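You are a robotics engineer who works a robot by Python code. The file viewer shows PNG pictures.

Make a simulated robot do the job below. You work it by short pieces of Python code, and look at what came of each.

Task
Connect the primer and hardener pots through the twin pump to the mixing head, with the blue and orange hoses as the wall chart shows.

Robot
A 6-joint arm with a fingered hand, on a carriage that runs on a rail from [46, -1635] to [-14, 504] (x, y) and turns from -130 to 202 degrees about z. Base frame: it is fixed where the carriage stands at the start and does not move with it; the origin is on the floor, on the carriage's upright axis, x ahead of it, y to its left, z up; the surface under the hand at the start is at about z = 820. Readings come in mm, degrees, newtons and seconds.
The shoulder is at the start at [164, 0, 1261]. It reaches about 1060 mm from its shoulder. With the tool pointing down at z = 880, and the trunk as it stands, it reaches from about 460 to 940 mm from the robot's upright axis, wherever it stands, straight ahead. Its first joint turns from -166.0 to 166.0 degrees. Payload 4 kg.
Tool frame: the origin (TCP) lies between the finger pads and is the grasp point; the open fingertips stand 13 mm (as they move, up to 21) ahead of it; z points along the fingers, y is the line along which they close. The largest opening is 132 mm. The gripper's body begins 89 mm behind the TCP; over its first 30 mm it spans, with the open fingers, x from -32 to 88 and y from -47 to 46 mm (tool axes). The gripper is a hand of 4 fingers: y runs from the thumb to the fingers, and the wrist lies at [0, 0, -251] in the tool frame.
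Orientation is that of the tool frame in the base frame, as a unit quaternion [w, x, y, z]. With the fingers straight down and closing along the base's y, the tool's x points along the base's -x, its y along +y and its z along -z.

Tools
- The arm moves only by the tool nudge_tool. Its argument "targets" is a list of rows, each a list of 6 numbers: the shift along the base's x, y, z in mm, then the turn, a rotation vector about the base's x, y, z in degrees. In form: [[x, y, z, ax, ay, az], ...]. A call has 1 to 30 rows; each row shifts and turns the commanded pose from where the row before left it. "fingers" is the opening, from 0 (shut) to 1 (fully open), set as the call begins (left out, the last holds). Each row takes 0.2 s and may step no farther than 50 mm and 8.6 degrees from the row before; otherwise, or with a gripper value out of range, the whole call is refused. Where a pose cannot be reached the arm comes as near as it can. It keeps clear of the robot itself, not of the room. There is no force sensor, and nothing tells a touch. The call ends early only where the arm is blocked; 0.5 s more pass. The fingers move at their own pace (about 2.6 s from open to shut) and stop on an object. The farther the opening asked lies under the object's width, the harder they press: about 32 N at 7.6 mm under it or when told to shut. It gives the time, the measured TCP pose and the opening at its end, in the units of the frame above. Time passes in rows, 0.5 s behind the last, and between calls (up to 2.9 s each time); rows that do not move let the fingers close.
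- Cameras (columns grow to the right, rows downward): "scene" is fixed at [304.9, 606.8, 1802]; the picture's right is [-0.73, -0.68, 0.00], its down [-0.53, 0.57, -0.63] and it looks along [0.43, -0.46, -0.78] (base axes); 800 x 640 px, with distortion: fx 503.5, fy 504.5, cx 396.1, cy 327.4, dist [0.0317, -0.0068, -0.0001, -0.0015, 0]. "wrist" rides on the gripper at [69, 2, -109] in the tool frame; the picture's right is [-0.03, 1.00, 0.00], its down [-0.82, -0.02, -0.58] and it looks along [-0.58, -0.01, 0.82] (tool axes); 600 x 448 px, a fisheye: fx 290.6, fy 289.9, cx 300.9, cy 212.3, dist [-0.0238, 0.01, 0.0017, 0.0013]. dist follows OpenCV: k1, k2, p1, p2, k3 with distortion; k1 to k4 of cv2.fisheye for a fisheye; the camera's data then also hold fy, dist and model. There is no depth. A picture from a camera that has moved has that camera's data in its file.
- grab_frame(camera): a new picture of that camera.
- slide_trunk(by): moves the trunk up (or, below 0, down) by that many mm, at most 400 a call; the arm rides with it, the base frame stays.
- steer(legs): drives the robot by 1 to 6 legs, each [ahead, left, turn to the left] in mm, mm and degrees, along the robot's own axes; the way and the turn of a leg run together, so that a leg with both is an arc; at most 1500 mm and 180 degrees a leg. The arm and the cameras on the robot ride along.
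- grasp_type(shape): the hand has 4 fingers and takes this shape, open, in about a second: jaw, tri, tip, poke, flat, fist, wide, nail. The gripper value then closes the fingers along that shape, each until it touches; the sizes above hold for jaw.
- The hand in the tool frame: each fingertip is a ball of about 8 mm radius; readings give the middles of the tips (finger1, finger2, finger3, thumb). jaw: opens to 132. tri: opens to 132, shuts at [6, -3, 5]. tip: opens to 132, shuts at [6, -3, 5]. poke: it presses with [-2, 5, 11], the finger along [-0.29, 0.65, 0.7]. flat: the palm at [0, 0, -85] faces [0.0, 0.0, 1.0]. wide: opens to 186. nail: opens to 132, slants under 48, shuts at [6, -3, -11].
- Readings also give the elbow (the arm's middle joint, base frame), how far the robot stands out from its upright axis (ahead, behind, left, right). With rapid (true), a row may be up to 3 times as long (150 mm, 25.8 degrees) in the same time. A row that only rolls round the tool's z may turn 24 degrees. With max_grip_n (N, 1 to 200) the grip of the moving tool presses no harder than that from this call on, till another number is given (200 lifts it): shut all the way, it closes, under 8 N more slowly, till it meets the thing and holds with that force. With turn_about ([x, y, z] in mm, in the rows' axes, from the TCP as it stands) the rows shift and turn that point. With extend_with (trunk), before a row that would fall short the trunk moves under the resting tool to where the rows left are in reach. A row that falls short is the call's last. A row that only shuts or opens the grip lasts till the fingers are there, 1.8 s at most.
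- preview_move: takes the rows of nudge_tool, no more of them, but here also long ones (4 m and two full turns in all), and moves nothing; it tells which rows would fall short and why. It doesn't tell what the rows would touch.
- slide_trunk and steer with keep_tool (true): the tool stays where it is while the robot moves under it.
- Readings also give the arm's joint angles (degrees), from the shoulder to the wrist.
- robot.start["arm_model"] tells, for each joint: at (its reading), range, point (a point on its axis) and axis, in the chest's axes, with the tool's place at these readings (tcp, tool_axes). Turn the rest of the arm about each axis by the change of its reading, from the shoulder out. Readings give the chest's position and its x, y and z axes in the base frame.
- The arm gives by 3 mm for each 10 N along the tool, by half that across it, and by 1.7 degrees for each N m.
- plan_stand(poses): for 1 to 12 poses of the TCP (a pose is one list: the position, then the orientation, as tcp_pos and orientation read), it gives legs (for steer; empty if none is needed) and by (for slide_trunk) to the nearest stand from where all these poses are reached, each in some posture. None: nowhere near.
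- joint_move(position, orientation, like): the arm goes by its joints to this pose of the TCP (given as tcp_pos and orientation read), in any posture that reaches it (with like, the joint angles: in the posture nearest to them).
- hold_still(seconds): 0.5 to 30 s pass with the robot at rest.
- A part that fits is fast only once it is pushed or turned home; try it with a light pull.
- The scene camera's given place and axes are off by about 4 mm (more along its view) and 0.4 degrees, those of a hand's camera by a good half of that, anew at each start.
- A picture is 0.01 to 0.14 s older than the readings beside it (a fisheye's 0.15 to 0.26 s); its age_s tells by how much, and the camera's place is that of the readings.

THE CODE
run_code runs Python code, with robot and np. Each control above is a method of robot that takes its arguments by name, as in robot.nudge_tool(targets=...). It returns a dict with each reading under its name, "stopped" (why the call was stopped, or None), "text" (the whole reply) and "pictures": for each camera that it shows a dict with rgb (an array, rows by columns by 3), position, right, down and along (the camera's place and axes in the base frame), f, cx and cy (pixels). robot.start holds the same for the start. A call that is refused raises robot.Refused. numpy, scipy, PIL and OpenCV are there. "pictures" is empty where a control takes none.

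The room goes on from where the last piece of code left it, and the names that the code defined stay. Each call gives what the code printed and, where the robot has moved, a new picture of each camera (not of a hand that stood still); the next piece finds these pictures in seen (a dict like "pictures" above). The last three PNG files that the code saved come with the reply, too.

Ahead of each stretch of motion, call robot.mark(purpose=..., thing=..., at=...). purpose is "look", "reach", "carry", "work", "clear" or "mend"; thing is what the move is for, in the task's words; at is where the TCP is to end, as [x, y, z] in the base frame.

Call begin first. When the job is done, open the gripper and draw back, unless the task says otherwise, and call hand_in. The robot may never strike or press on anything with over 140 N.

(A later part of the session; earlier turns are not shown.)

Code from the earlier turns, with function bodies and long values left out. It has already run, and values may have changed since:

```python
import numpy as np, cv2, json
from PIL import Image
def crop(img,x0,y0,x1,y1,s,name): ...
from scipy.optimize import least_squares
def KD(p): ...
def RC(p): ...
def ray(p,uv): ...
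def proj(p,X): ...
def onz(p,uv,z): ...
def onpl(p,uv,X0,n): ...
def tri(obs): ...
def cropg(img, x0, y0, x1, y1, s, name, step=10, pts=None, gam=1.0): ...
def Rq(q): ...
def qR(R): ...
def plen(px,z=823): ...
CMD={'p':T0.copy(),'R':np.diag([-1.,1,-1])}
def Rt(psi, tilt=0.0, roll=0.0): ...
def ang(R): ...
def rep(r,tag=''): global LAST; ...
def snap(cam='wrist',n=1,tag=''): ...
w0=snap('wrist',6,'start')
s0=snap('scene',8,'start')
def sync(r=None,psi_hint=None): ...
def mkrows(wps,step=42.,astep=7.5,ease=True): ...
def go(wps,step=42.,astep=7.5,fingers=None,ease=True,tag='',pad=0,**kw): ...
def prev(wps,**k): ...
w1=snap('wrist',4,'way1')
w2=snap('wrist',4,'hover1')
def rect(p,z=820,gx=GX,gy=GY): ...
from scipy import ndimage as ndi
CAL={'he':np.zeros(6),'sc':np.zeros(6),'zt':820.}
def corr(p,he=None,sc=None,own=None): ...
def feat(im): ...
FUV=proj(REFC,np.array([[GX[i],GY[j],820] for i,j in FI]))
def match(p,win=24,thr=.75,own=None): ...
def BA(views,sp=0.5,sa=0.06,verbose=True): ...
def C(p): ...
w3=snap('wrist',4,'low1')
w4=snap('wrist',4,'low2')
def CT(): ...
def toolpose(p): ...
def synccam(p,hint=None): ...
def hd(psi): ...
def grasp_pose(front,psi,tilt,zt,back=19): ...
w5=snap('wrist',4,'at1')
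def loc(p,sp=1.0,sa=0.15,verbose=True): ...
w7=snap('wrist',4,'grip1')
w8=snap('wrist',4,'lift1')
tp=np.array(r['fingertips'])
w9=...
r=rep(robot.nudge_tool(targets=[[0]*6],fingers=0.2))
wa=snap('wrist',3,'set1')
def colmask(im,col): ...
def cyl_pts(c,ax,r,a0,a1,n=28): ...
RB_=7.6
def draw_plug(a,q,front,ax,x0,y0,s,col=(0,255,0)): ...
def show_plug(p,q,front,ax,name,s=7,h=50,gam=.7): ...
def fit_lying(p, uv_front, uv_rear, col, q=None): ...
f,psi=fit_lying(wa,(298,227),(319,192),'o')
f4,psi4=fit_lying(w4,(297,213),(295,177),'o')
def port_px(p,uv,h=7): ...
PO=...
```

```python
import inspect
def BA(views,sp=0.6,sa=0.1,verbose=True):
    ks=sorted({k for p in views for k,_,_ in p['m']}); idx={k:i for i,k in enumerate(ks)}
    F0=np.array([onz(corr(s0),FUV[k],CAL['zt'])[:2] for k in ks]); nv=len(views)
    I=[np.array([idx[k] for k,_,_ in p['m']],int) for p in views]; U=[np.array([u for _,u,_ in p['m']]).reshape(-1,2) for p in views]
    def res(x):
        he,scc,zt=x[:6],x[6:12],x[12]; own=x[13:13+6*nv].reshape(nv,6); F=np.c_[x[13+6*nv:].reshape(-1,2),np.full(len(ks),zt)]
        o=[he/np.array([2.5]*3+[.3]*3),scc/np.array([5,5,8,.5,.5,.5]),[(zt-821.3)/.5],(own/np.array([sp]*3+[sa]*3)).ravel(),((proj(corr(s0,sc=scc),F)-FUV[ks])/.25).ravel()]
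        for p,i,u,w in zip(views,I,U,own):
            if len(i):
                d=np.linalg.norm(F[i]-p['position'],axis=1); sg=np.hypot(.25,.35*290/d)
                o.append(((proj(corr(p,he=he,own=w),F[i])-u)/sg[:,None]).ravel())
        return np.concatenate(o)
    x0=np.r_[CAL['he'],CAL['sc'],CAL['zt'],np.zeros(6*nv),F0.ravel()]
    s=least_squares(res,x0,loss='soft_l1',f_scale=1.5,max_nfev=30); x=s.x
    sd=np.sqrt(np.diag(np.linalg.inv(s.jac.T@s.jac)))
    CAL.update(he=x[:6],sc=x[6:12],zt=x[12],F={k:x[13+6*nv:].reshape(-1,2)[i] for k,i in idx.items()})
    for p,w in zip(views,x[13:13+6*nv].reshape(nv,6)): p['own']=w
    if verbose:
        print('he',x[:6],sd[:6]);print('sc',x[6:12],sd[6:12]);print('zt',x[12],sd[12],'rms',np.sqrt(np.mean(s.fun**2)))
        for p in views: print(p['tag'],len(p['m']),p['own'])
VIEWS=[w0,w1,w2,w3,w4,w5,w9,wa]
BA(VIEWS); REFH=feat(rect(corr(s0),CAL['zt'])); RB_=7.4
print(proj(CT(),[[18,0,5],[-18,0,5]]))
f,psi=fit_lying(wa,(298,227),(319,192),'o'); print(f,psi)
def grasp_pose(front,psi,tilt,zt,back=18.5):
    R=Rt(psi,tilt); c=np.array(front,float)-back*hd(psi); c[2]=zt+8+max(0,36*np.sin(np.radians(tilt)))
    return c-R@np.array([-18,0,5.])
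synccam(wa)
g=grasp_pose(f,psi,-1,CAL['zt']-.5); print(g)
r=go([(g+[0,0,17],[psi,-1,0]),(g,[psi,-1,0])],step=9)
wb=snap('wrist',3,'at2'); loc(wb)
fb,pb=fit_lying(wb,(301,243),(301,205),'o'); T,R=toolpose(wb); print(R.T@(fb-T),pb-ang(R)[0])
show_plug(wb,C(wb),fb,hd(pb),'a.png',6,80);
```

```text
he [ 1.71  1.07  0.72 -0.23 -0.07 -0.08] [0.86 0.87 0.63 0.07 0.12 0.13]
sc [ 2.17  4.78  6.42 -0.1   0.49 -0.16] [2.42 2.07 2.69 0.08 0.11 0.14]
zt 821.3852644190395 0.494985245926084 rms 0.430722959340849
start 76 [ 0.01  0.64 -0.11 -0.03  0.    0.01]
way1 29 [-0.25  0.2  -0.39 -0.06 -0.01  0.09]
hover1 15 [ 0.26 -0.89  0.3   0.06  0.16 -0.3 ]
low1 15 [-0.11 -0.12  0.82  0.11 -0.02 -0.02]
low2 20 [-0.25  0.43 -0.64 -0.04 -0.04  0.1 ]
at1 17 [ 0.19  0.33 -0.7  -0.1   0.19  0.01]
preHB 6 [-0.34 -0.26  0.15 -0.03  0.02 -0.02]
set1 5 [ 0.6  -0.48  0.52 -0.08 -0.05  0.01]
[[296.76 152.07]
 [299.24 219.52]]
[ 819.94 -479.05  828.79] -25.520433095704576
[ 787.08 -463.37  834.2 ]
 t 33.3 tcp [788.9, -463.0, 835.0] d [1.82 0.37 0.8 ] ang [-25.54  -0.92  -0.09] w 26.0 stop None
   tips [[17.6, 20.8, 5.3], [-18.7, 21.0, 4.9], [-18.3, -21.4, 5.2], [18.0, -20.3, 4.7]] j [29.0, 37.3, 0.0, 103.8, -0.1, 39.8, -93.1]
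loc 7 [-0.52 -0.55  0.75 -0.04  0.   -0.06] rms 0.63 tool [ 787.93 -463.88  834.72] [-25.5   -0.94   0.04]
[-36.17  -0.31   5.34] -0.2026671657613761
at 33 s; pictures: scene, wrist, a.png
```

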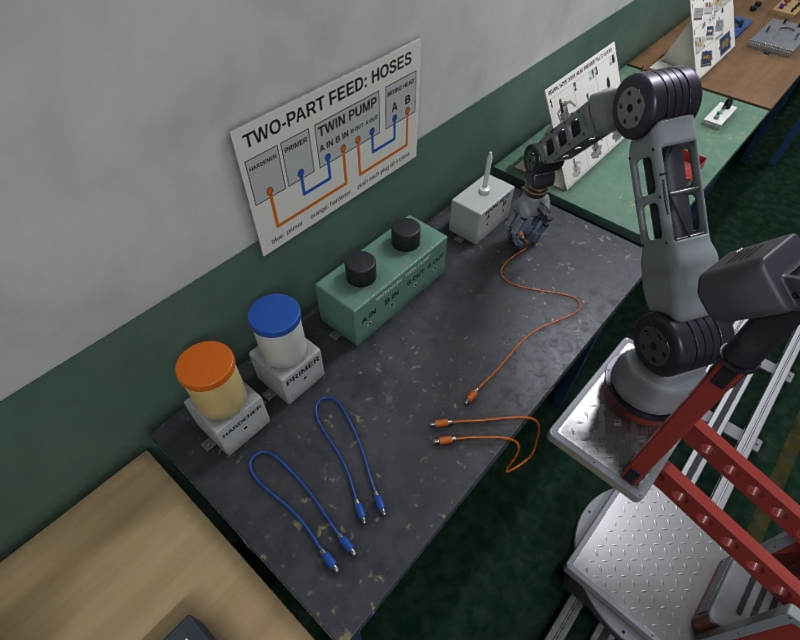

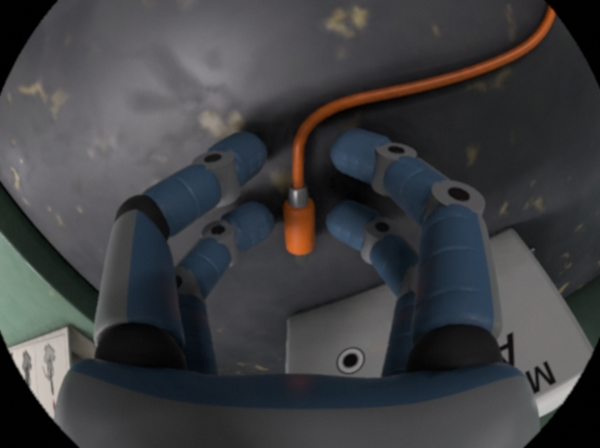

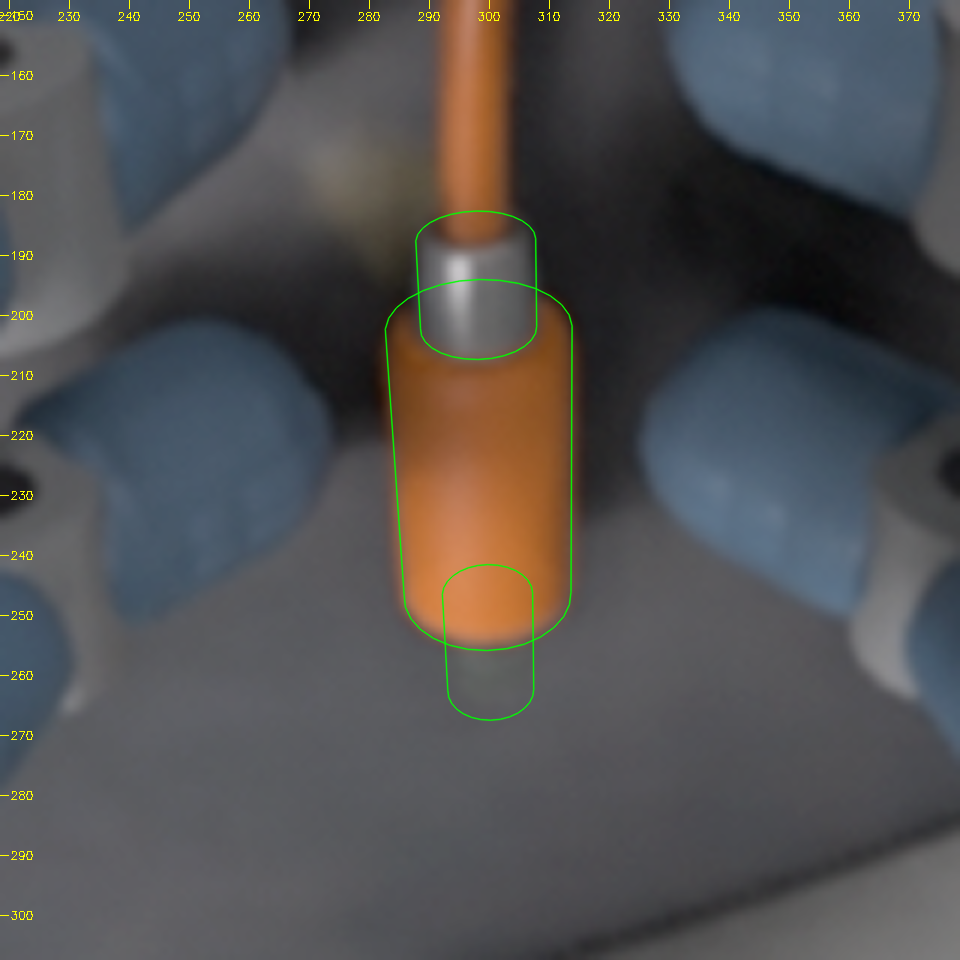

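```python
PORT={}
PORT['HB'],e=tri([(C(p),u) for p,u in PO['HB']]+[(C(wb),port_px(wb,(350,360),11))]); print(PORT['HB'],e)
PSI=1.7
def tcp_for(tip_w,tip_t,a): return np.array(tip_w)-Rt(*a)@np.array(tip_t)
def shut(n=8,dz=-0.7):
    r=robot.nudge_tool(targets=[[0,0,dz,0,0,0]],fingers=0.0,max_grip_n=n); CMD['p']=CMD['p']+[0,0,dz]; rep(r,'shut')
    return rep(robot.nudge_tool(targets=[[0]*6]),'shut')
r=shut(8)
wc=snap('wrist',2,'grip2')
tp=np.array(r['fingertips']); print('gaps',tp[1,1]-tp[2,1]-16,tp[0,1]-tp[3,1]-16)
robot.mark(purpose='carry',thing='orange hose to mixing head B',at=[841,-477,877])
a=[PSI,-1,0]; pre=tcp_for(PORT['HB']-12*hd(PSI),[-48.2,-.3,5.3],a); print(pre)
if 11<tp[1,1]-tp[2,1]-16<16:
    r=go([(CMD['p']+[0,0,14],[psi+2,-1,0]),(pre+[-12,2,-5],[PSI-3,-1,0]),(pre,a)],step=14,astep=6)
wd=snap('wrist',4,'pre2'); loc(wd); sd=snap('scene',8)
Image.fromarray(np.hstack([cropg(w['rgb'],250,130,350,320,6,None,10,gam=.7) for w in (wc,wd)])).save('a.png')
cropg(sd['rgb'],480,180,540,240,16,'b.png',5,gam=.7);
```

```text
[ 877.06 -476.28  871.78] [array([-0.28,  0.18]), array([ 0.07, -0.24]), array([ 0.27, -0.11]), array([-0.1 ,  0.14]), array([ 0.93, -0.37])]
shut t 34.4 tcp [789.3, -463.1, 835.3] d [2.22 0.27 1.8 ] ang [-25.43  -0.56  -0.13] w 3.0 stop None
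   tips [[17.4, 10.1, 6.0], [-17.9, 14.2, 5.5], [-18.6, -15.3, 5.9], [18.4, -8.3, 6.2]] j [29.0, 37.2, 0.0, 103.8, -0.1, 39.6, -93.1]
shut t 35.0 tcp [789.1, -463.4, 835.4] d [ 2.02 -0.03  1.9 ] ang [-25.43  -0.92  -0.09] w 0.7 stop None
   tips [[17.4, 10.1, 6.0], [-18.3, 13.6, 4.8], [-18.4, -12.6, 4.9], [18.3, -6.6, 6.1]] j [29.0, 37.4, 0.0, 103.6, -0.2, 40.1, -93.0]
gaps 10.2 0.6999999999999993
[ 816.98 -477.76  877.92]
loc 6 [-1.1  -1.01  1.57 -0.09  0.05 -0.05] rms 0.79 tool [ 788.2  -464.12  834.87] [-25.5   -1.02  -0.1 ]
at 35 s; pictures: scene, wrist, a.png, b.png
```

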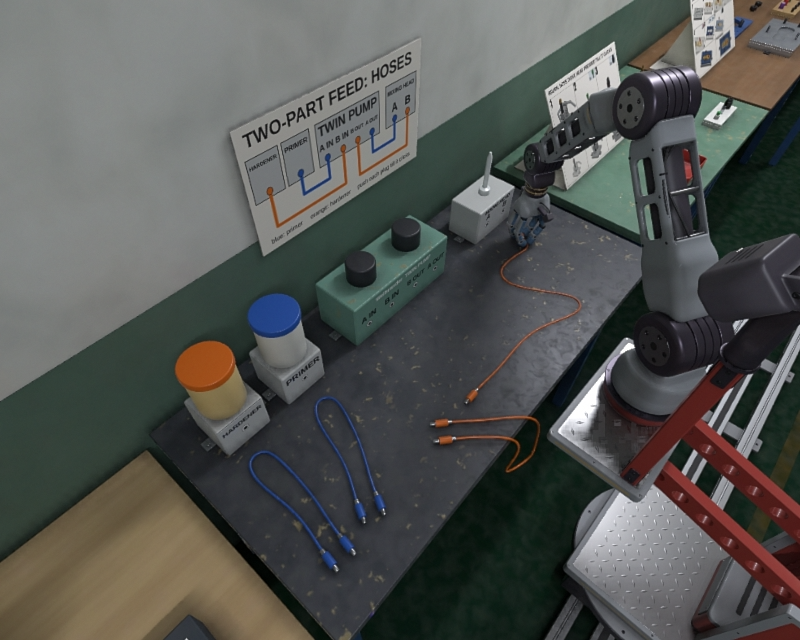

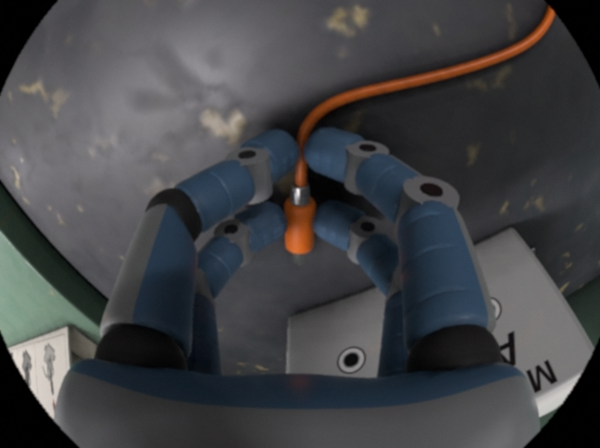

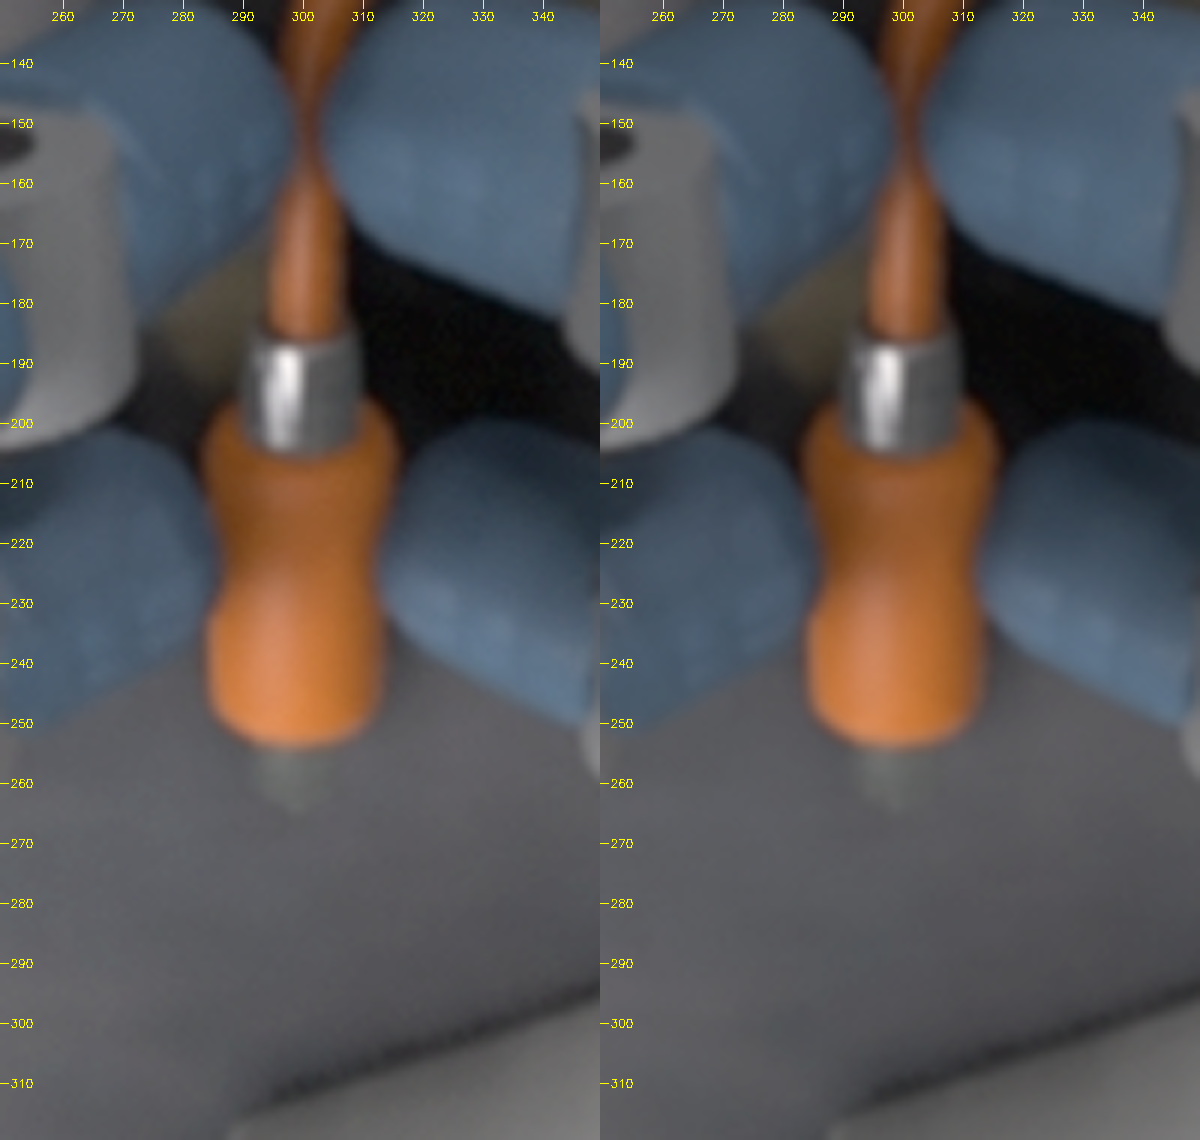

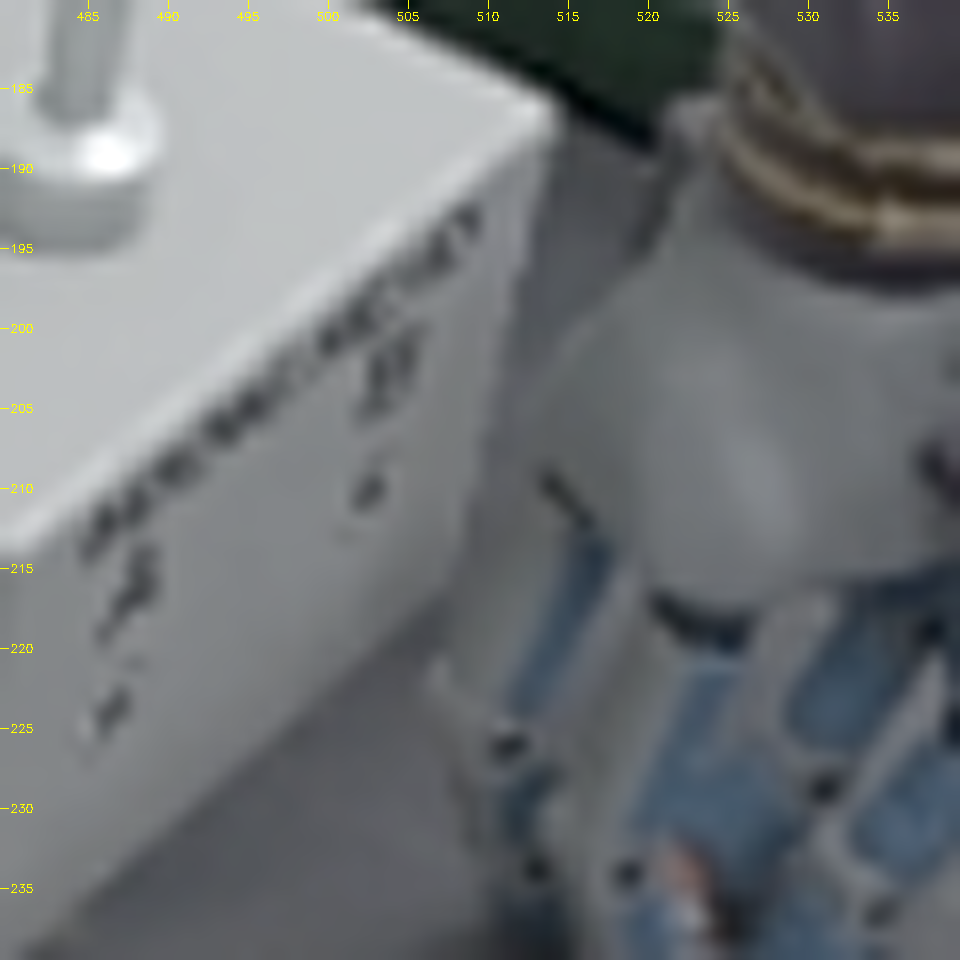

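```python
r=go([(CMD['p']+[0,0,16],[psi+2,-1,0]),(pre+[-12,2,-5],[PSI-3,-1,0]),(pre,a)],step=14,astep=6)
wd=snap('wrist',4,'pre2'); loc(wd); sd=snap('scene',8)
Image.fromarray(np.hstack([cropg(w['rgb'],250,130,350,320,6,None,10,gam=.7) for w in (wc,wd)])).save('a.png')
cropg(sd['rgb'],480,180,540,240,16,'b.png',5,gam=.7);
```

```text
t 37.0 tcp [818.8, -478.0, 876.4] d [ 1.82 -0.24 -1.52] ang [ 1.49 -1.26  0.02] w 0.7 stop None
   tips [[17.4, 10.1, 6.0], [-18.3, 12.1, 5.2], [-18.4, -12.6, 4.9], [18.3, -6.6, 6.1]] j [28.6, 37.1, 0.0, 95.9, -0.8, 48.1, -119.3]
loc 9 [-2.17  0.28  0.71 -0.08  0.11  0.02] rms 0.74 tool [ 816.27 -478.29  876.03] [ 1.48 -1.34  0.  ]
at 37 s; pictures: scene, wrist, a.png, b.png
```

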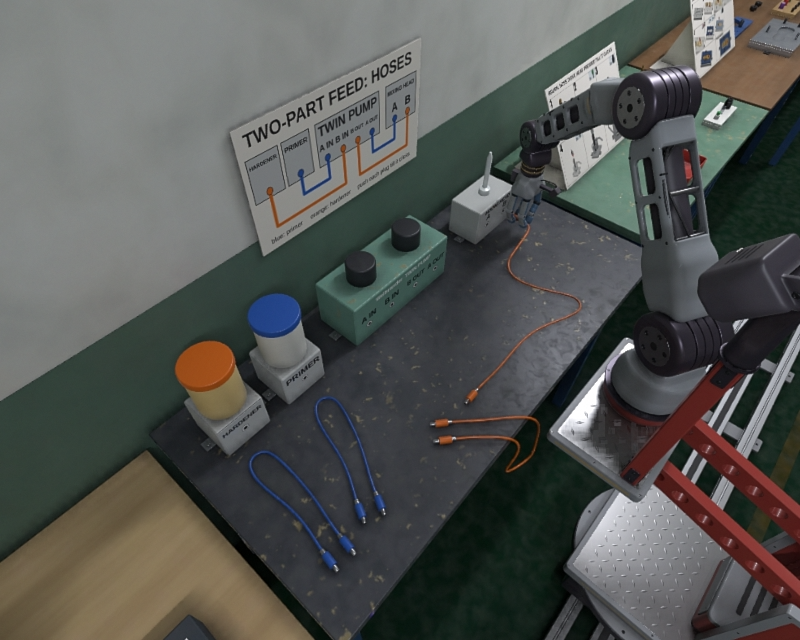

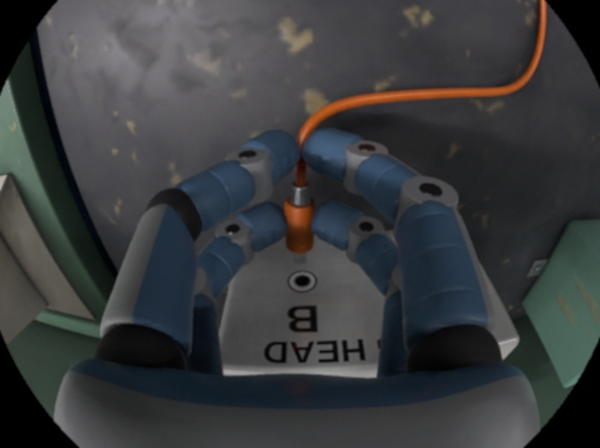

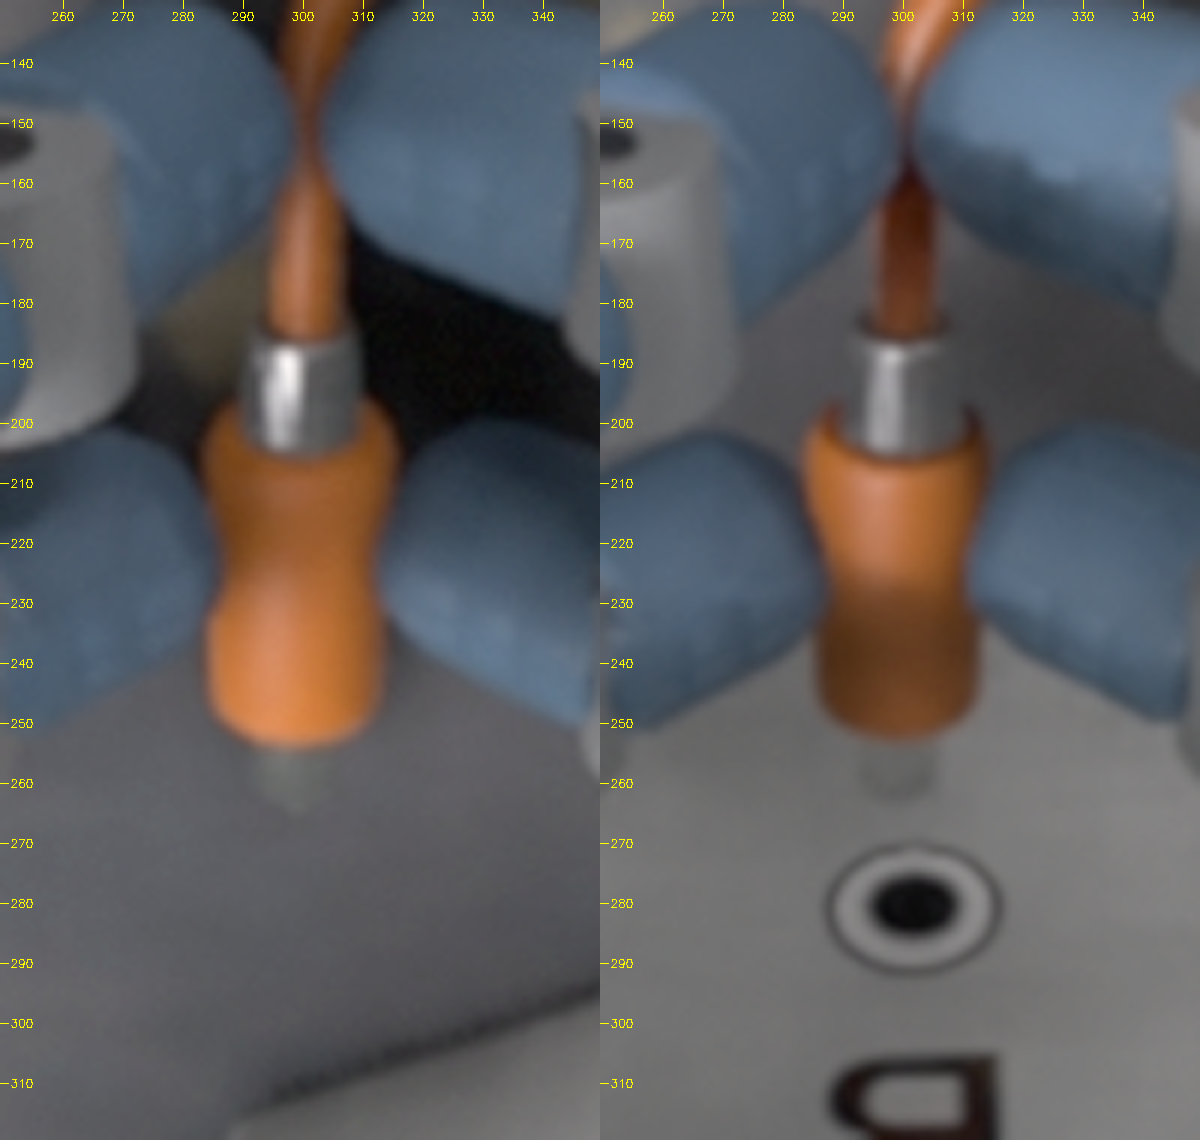

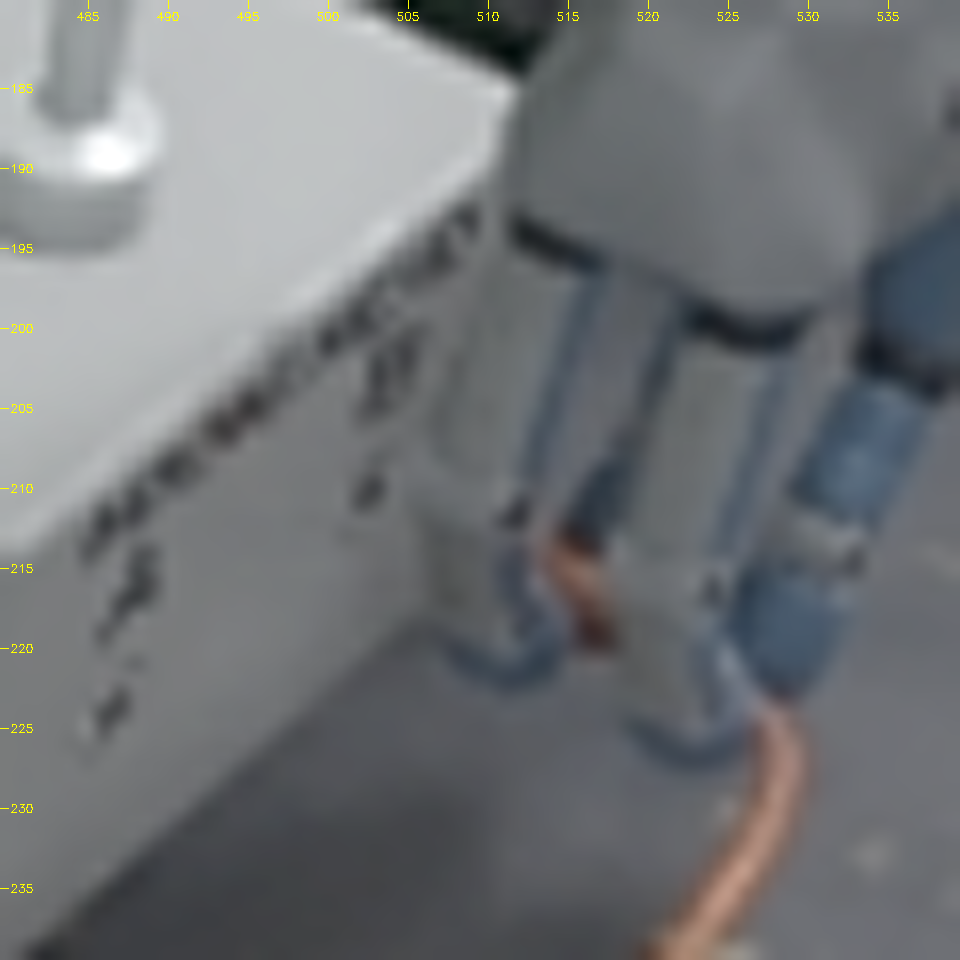

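```python
ct=CT()
pp=port_px(wd,(302,280.5),9); print(pp)
T,R=toolpose(wd)
for x in (-46.3,-47.3,-48.3): 
    t=onpl(ct,(299,258.7),[x,0,0],[1,0,0]); print('tip',t,T+R@t)
print('port by face',onpl(C(wd),pp,PORT['HB'],hd(PSI)),'by height',onz(C(wd),pp,PORT['HB'][2]), PORT['HB'])
print('body',onpl(ct,(299.2,240),[0,0,6],[0,0,1]),onpl(ct,(299.5,207),[0,0,6],[0,0,1]),onpl(ct,(300.3,187),[0,0,6],[0,0,1]))
for p in (wb,wd): p['m']=match(p,6,.65,p.get('own'))
print(tri([(C(p),u) for p,u in PO['HB']]+[(C(wb),port_px(wb,(350,360),11)),(C(wd),pp)]))
```

```text
[301.85 280.56]
tip [-46.3   -0.99   6.24] [ 862.43 -478.08  868.71]
tip [-47.3   -1.03   7.25] [ 863.4  -478.1   867.67]
tip [-48.3   -1.06   8.26] [ 864.38 -478.11  866.64]
port by face [ 877.07 -476.47  871.96] by height [ 877.27 -476.47  871.78] [ 877.06 -476.28  871.78]
body [-32.23  -0.45   6.  ] [-11.21   0.32   6.  ] [-0.04  1.01  6.  ]
(array([ 877.14, -476.32,  871.74]), [array([-0.3,  0.2]), array([ 0.05, -0.22]), array([ 0.2 , -0.09]), array([-0.17,  0.15]), array([ 0.89, -0.35]), array([ 0.25, -0.19])])
at 37 s; pictures: none, as the robot has not moved
```

```python
synccam(wd)
TIP=np.array([-47.0,-1.0,6.9]); a=[PSI+2,1,0]
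tg=tcp_for(PORT['HB']-1.5*hd(PSI)+[0,-.15,0],TIP,a); print(tg)
r=go([(tg-5*hd(PSI),a),(tg,a)],step=6)
we=snap('wrist',4,'mouth'); loc(we)
cropg(we['rgb'],260,170,340,300,9,'a.png',10,gam=.7);
```

```text
[ 828.49 -478.51  877.86]
 t 37.9 tcp [832.3, -477.9, 881.6] d [3.81 0.61 3.74] ang [ 3.78  1.37 -0.27] w 0.7 stop None
   tips [[17.4, 10.1, 6.0], [-18.3, 12.1, 5.2], [-18.4, -12.6, 4.9], [18.3, -6.6, 6.1]] j [28.5, 36.9, 0.0, 95.4, 0.7, 46.5, -122.5]
few 0
at 38 s; pictures: scene, wrist, a.png
```

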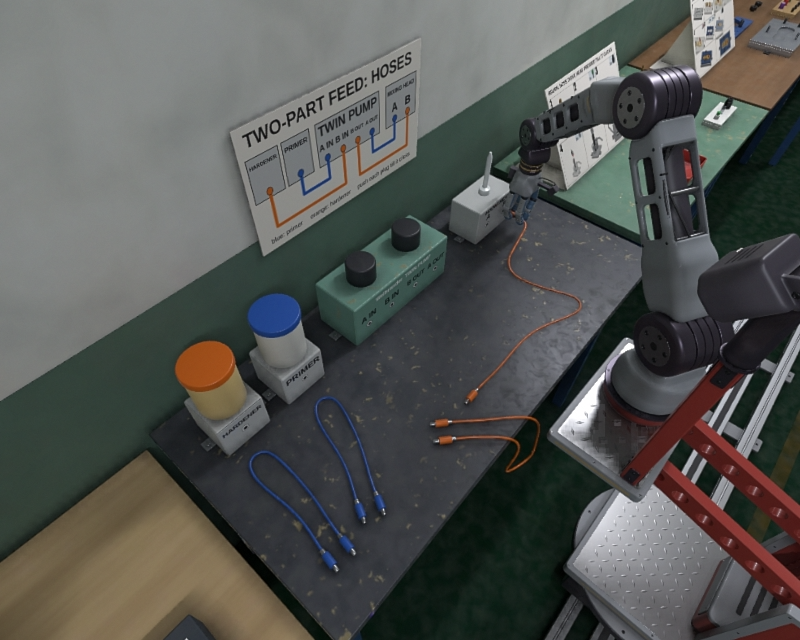

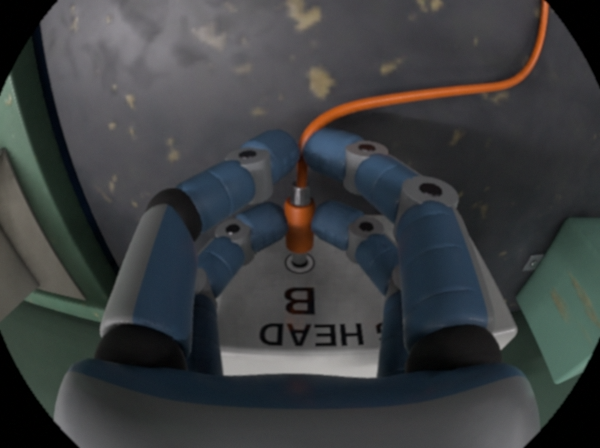

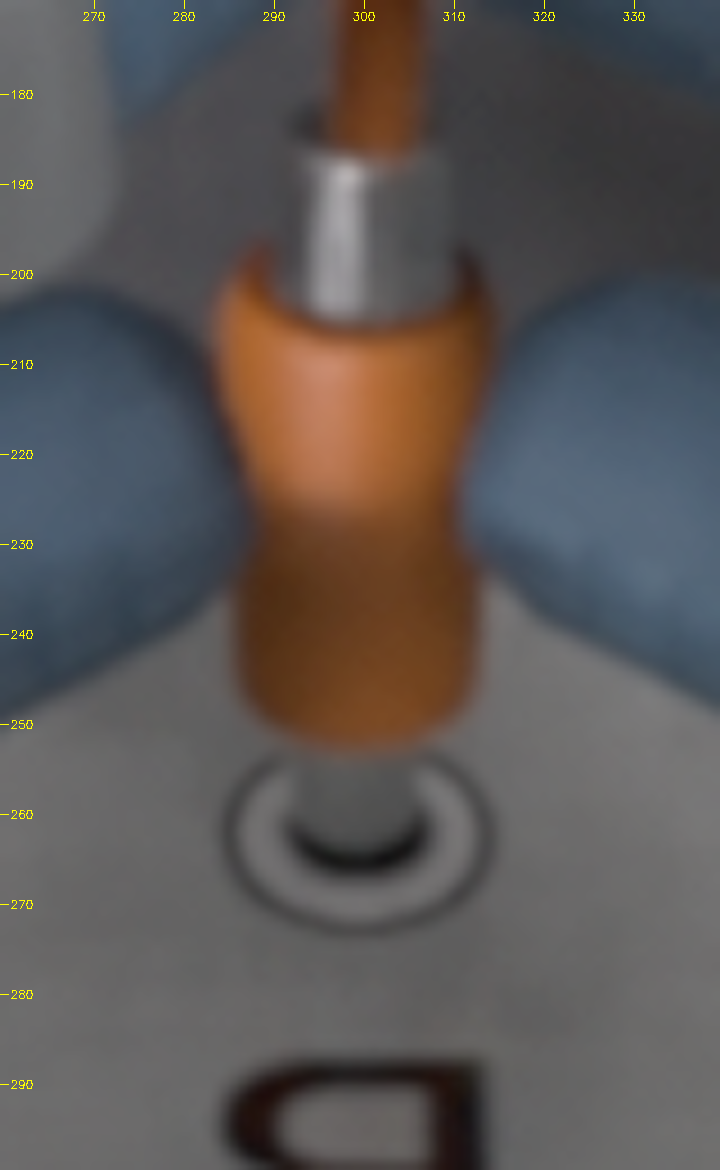

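```python
print(we['position'],wd['position'],toolpose(we)[0],ang(toolpose(we)[1]))
m=match(we,12,.6); print([(k,d[:2]) for k,_,d in m])
print([(k,d[:2]) for k,_,d in match(wd,12,.6)])
print(proj(corr(we),PORT['HB']))
we2=snap('wrist',4,'mouth'); print(we2['position'])
gx=np.arange(640,880,.5); gy=np.arange(-640,-300,.5)
Image.fromarray(np.vstack([rect(q,CAL['zt'],gx,gy)[::-1,::-1] for q in (C(wd),corr(we))])).save('a.png')
```

```text
[ 760.9 -481.1  988.2] [ 751.9 -478.6  986.2] [ 832.45 -478.44  880.51] [ 3.85  1.3  -0.24]
[(111, array([ 6.57, -0.1 ])), (117, array([6.13, 0.67])), (124, array([ 5.55, -0.16])), (130, array([ 5.75, -0.8 ])), (131, array([6.31, 2.12])), (132, array([6.73, 1.76])), (133, array([ 6.12, -1.38])), (136, array([ 5.66, -0.45]))]
[(100, array([2.15, 1.52])), (107, array([ 2.64, -0.12])), (111, array([ 2.91, -0.27])), (117, array([2.64, 0.04])), (124, array([1.87, 0.96])), (130, array([1.58, 0.77])), (131, array([ 2.06, -0.03])), (132, array([ 2.06, -0.9 ])), (133, array([2.15, 0.12]))]
[299.27 252.01]
[ 760.9 -481.1  988.2]
at 38 s; pictures: a.png
```

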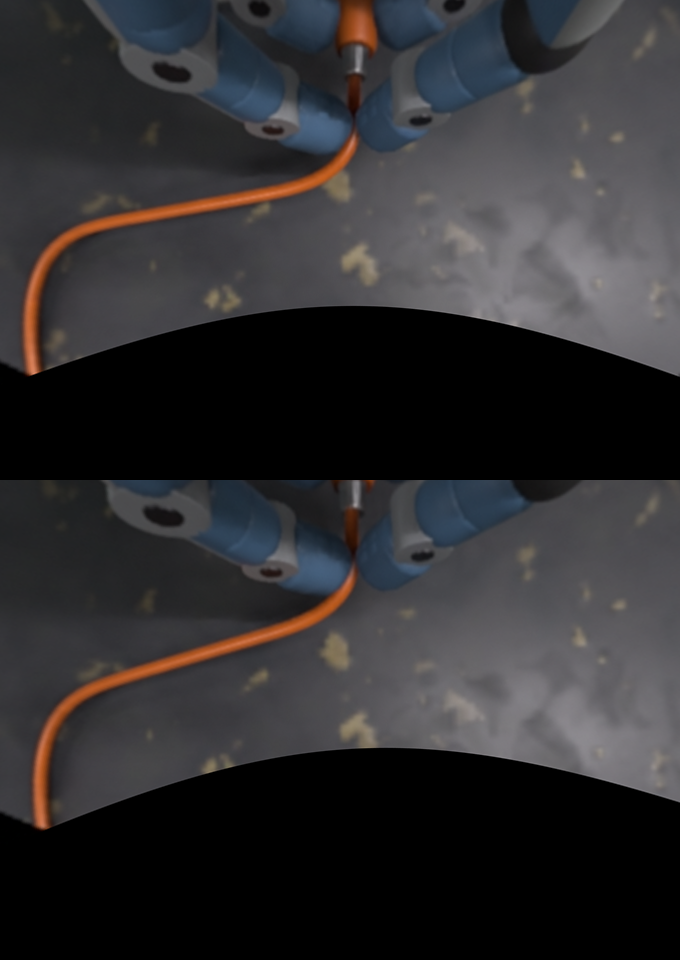

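```python
print(np.abs(we['rgb'].astype(int)-we2['rgb']).mean(), np.abs(seen['wrist']['rgb'].astype(int)-we2['rgb']).mean(), we['age_s'], seen['wrist']['age_s'], seen['wrist']['position'])
def loc(p,sp=1.5,sa=0.2,verbose=True):
    p['m']=match(p,11,.62); m=[(k,u) for k,u,_ in p['m'] if k in CAL['F']]
    if len(m)<4: print('few',len(m)); return
    F=np.array([np.r_[CAL['F'][k],CAL['zt']] for k,_ in m]); U=np.array([u for _,u in m]); d=np.linalg.norm(F-p['position'],axis=1); sg=np.hypot(.25,.35*290/d)
    s=least_squares(lambda w:np.r_[w/np.array([sp]*3+[sa]*3),((proj(corr(p,own=w),F)-U)/sg[:,None]).ravel()],np.zeros(6),loss='cauchy',f_scale=2.5); p['own']=s.x
    if verbose: print('loc',len(m),s.x,'rms',np.sqrt(np.mean(s.fun**2)).round(2),'tool',toolpose(p)[0],ang(toolpose(p)[1]))
loc(we); loc(we2); print(proj(C(we2),PORT['HB']))
Image.fromarray(np.hstack([cropg(w['rgb'],270,220,330,310,8,None,10,gam=.7) for w in (we,we2)])).save('a.png')
```

```text
1.97617435515873 1.6660528273809523 0.236 0.236 [ 760.9 -481.1  988.2]
loc 8 [-5.47 -0.59 -1.88 -0.03  0.11  0.13] rms 1.09 tool [ 826.77 -478.92  878.49] [ 3.98  1.19 -0.26]
loc 8 [-5.48 -0.62 -1.93 -0.03  0.11  0.15] rms 1.09 tool [ 826.75 -478.92  878.44] [ 4.01  1.19 -0.26]
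[299.48 261.74]
at 38 s; pictures: a.png
```

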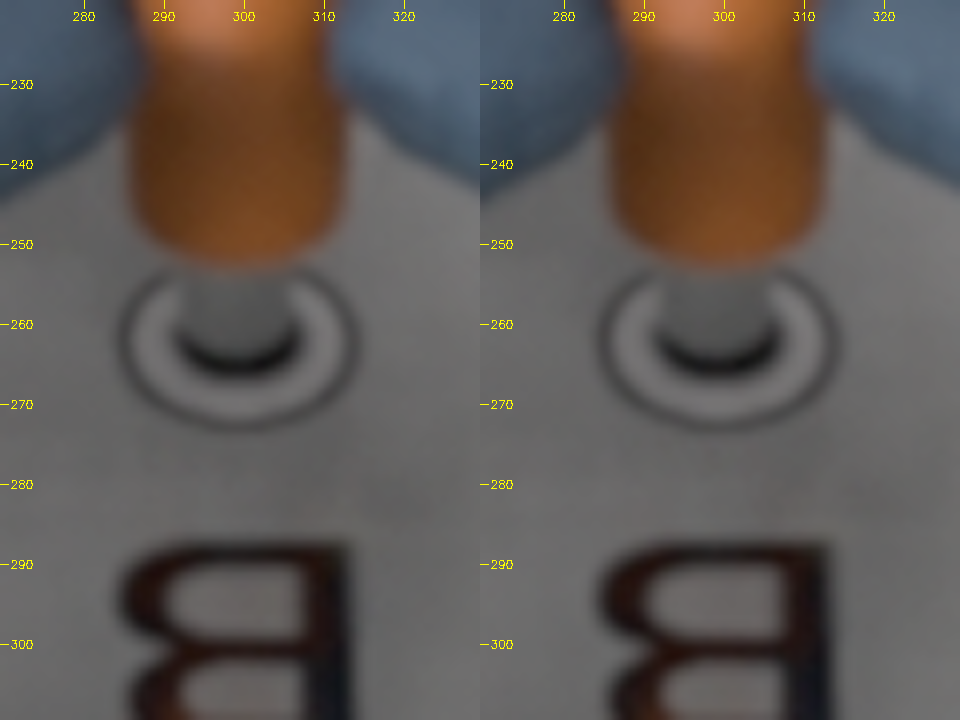

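```python
r=rep(robot.hold_still(seconds=0.5))
wf=snap('wrist',4,'mouth2'); loc(wf); print(proj(C(wf),PORT['HB']))
Image.fromarray(np.hstack([cropg(w['rgb'],265,170,335,310,8,None,10,gam=.7) for w in (we,wf)])).save('a.png')
```

```text
t 38.4 tcp [831.9, -478.0, 881.5] d [3.41 0.51 3.64] ang [ 3.78  1.37 -0.27] w 0.7 stop None
   tips [[17.4, 10.1, 6.0], [-18.3, 12.1, 5.2], [-18.4, -12.6, 4.9], [18.3, -6.6, 6.1]] j [28.5, 36.9, 0.0, 95.4, 0.7, 46.5, -122.5]
loc 7 [-0.92 -0.36 -0.29  0.01  0.06 -0.07] rms 1.16 tool [ 831.12 -478.98  879.94] [ 3.76  1.24 -0.22]
[300.25 254.47]
at 38 s; pictures: scene, wrist, a.png
```

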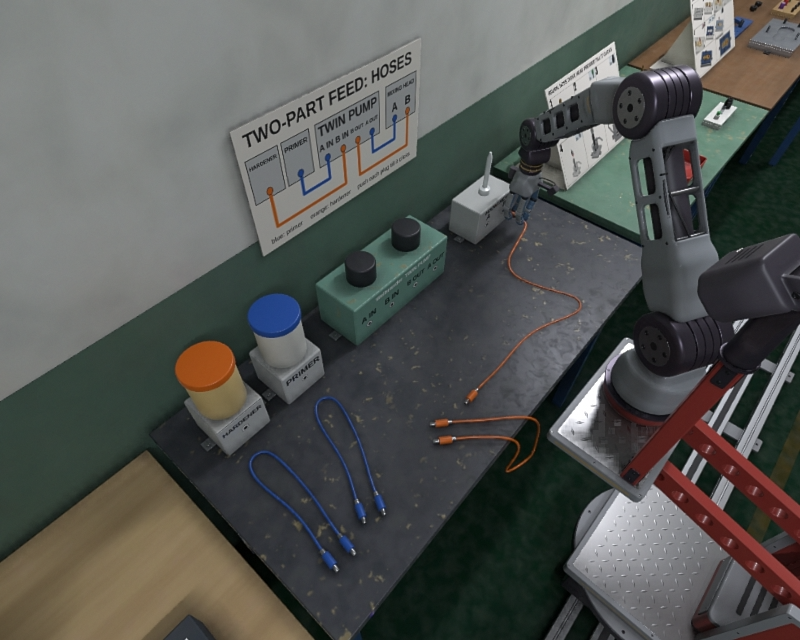

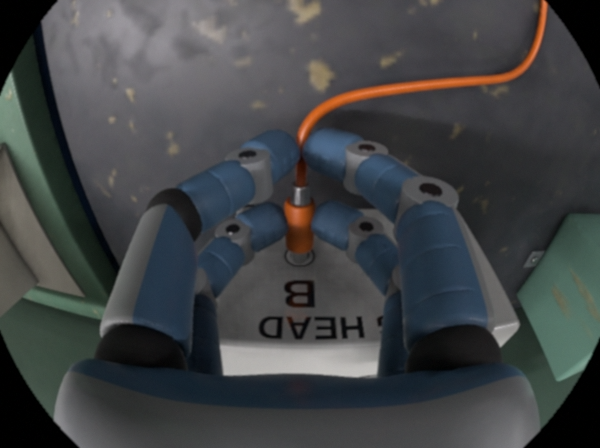

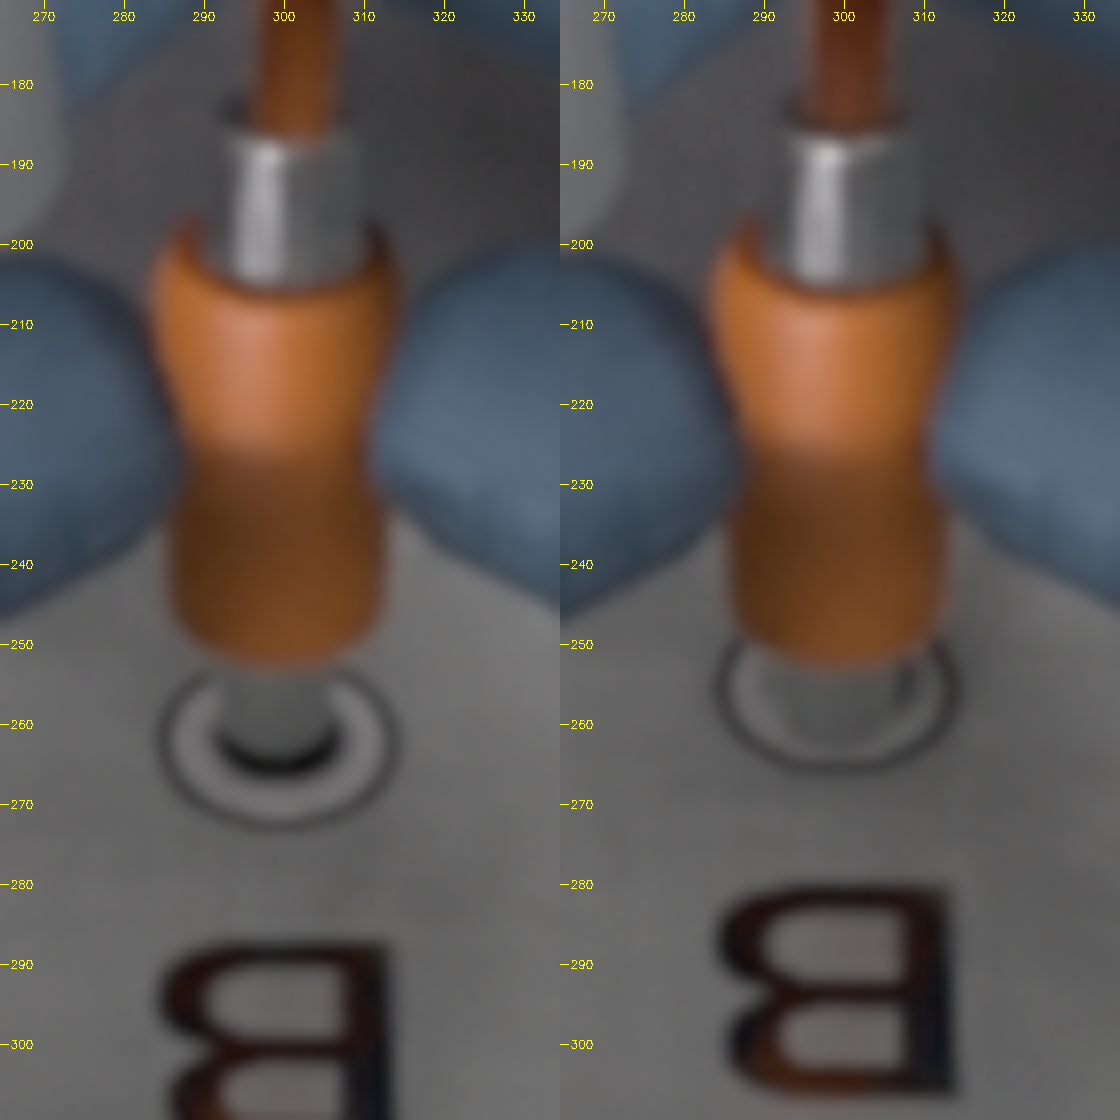

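```python
synccam(wf); p0=CMD['p'].copy(); a=CMD['a'].copy(); h=hd(PSI)
def rel(steps,pad=2,tag='',**kw):
    rows=[[float(v) for v in s]+[0.,0.,0.] for s in steps]+[[0.]*6]*pad
    r=robot.nudge_tool(targets=rows,**kw); CMD['p']=CMD['p']+np.sum(steps,axis=0); return rep(r,tag)
r=rel([-0.8*h+[0,0.1,-3.3],[0,0,0],2*h,2.8*h])
wg=snap('wrist',4,'in4'); loc(wg); print(toolpose(wg)[0]-CMD['p'],proj(C(wg),PORT['HB']))
Image.fromarray(np.hstack([cropg(w['rgb'],265,170,335,310,8,None,10,gam=.7) for w in (wf,wg)])).save('a.png')
```

```text
t 39.7 tcp [833.7, -478.2, 874.8] d [-1.42  0.56 -1.84] ang [ 3.9   1.25 -0.27] w 0.7 stop None
   tips [[17.4, 10.1, 6.0], [-18.3, 12.1, 5.2], [-18.4, -12.6, 4.9], [18.3, -6.6, 6.1]] j [28.4, 37.5, 0.0, 95.2, 0.7, 46.2, -122.4]
loc 8 [ 0.11 -0.33 -0.35  0.13  0.02 -0.19] rms 1.49 tool [ 832.87 -478.3   874.96] [ 3.69  1.31 -0.05]
[-2.25  0.46 -1.68] [299.14 258.53]
at 40 s; pictures: scene, wrist, a.png
```

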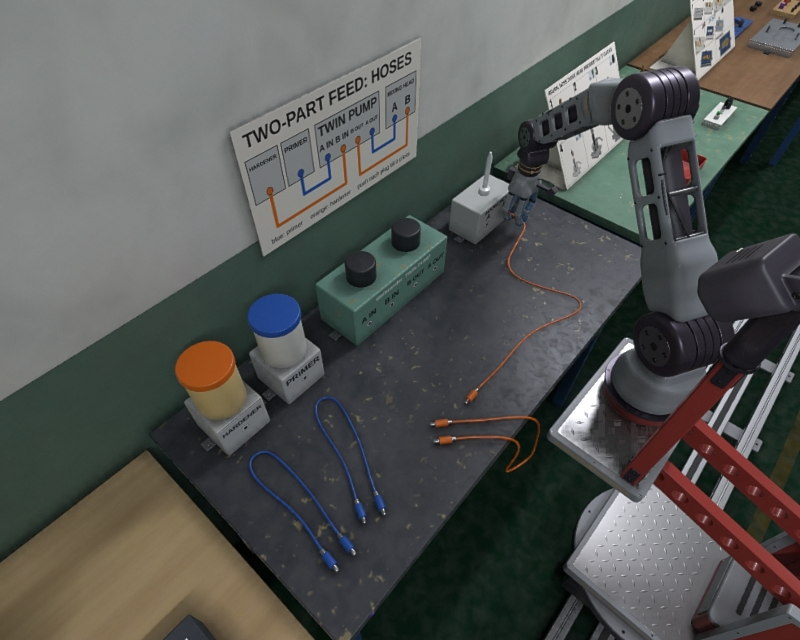

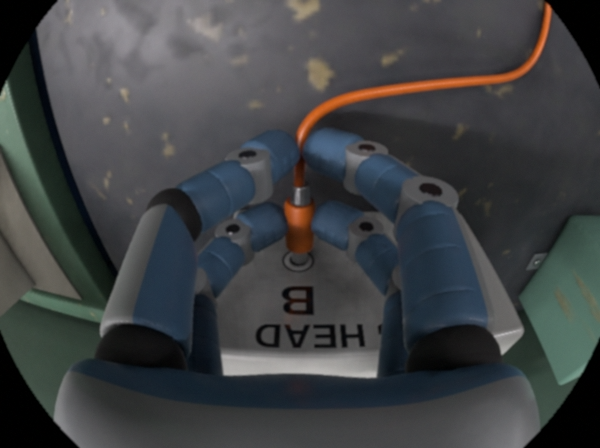

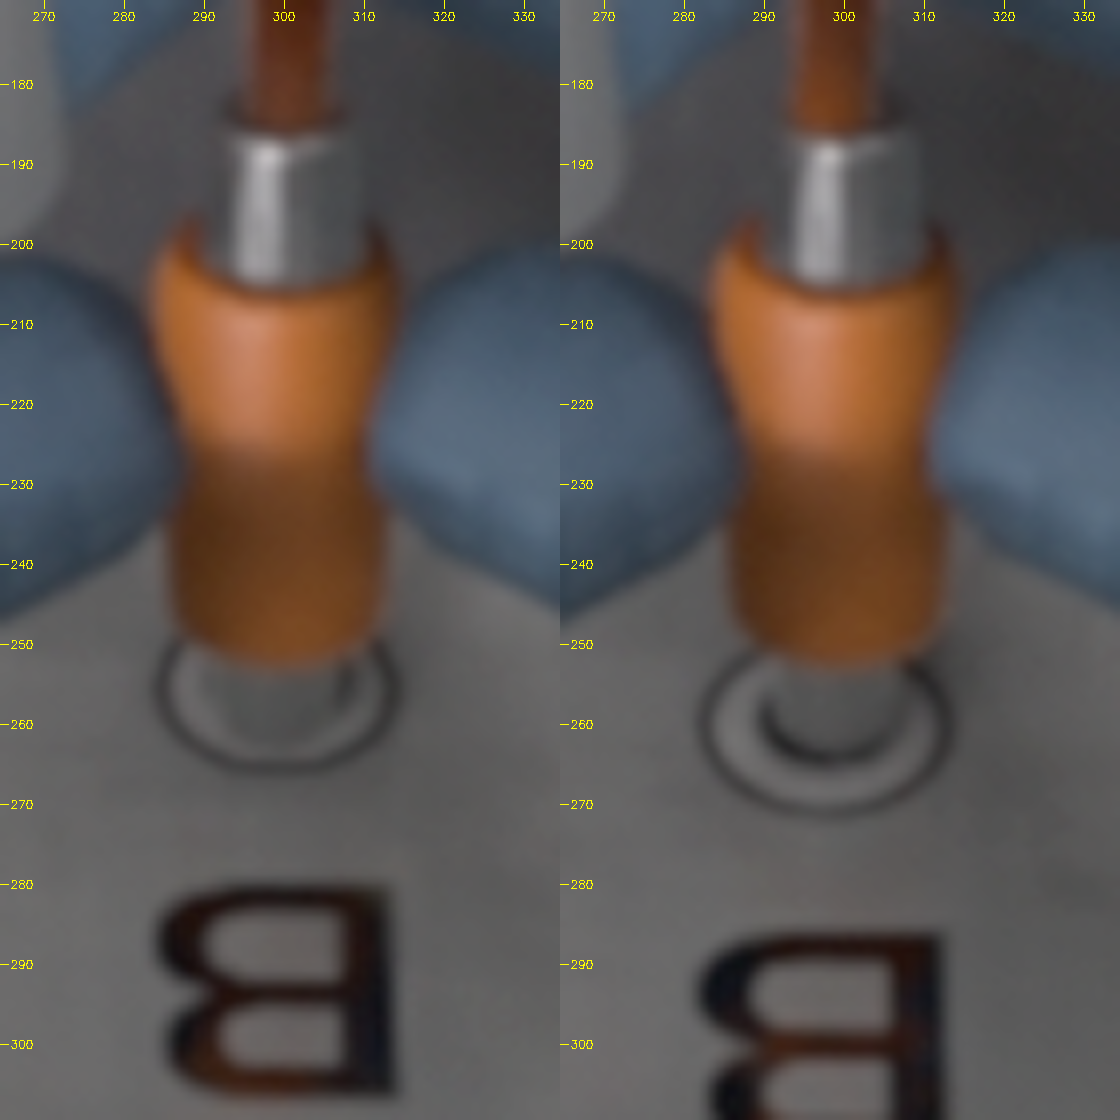

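```python
r=rel([[0.5,-0.7,0],2.5*h])
wh=snap('wrist',4,'in7'); loc(wh); print(toolpose(wh)[0]-CMD['p'],proj(C(wh),PORT['HB']))
Image.fromarray(np.hstack([cropg(w['rgb'],265,170,335,310,8,None,10,gam=.7) for w in (wg,wh)])).save('a.png')
```

```text
t 40.6 tcp [836.9, -478.0, 875.6] d [-1.22  1.38 -1.04] ang [ 3.78  1.14 -0.15] w 0.6 stop None
   tips [[17.4, 10.1, 6.0], [-18.0, 12.6, 5.3], [-18.4, -12.6, 4.9], [18.3, -6.6, 6.1]] j [28.3, 37.9, 0.0, 94.5, 0.6, 46.6, -122.4]
loc 8 [-0.45  0.15 -0.39  0.19  0.04 -0.2 ] rms 0.94 tool [ 836.02 -479.57  875.14] [ 3.8   1.17 -0.03]
[-2.1  -0.19 -1.5 ] [301.55 254.48]
at 41 s; pictures: scene, wrist, a.png
```

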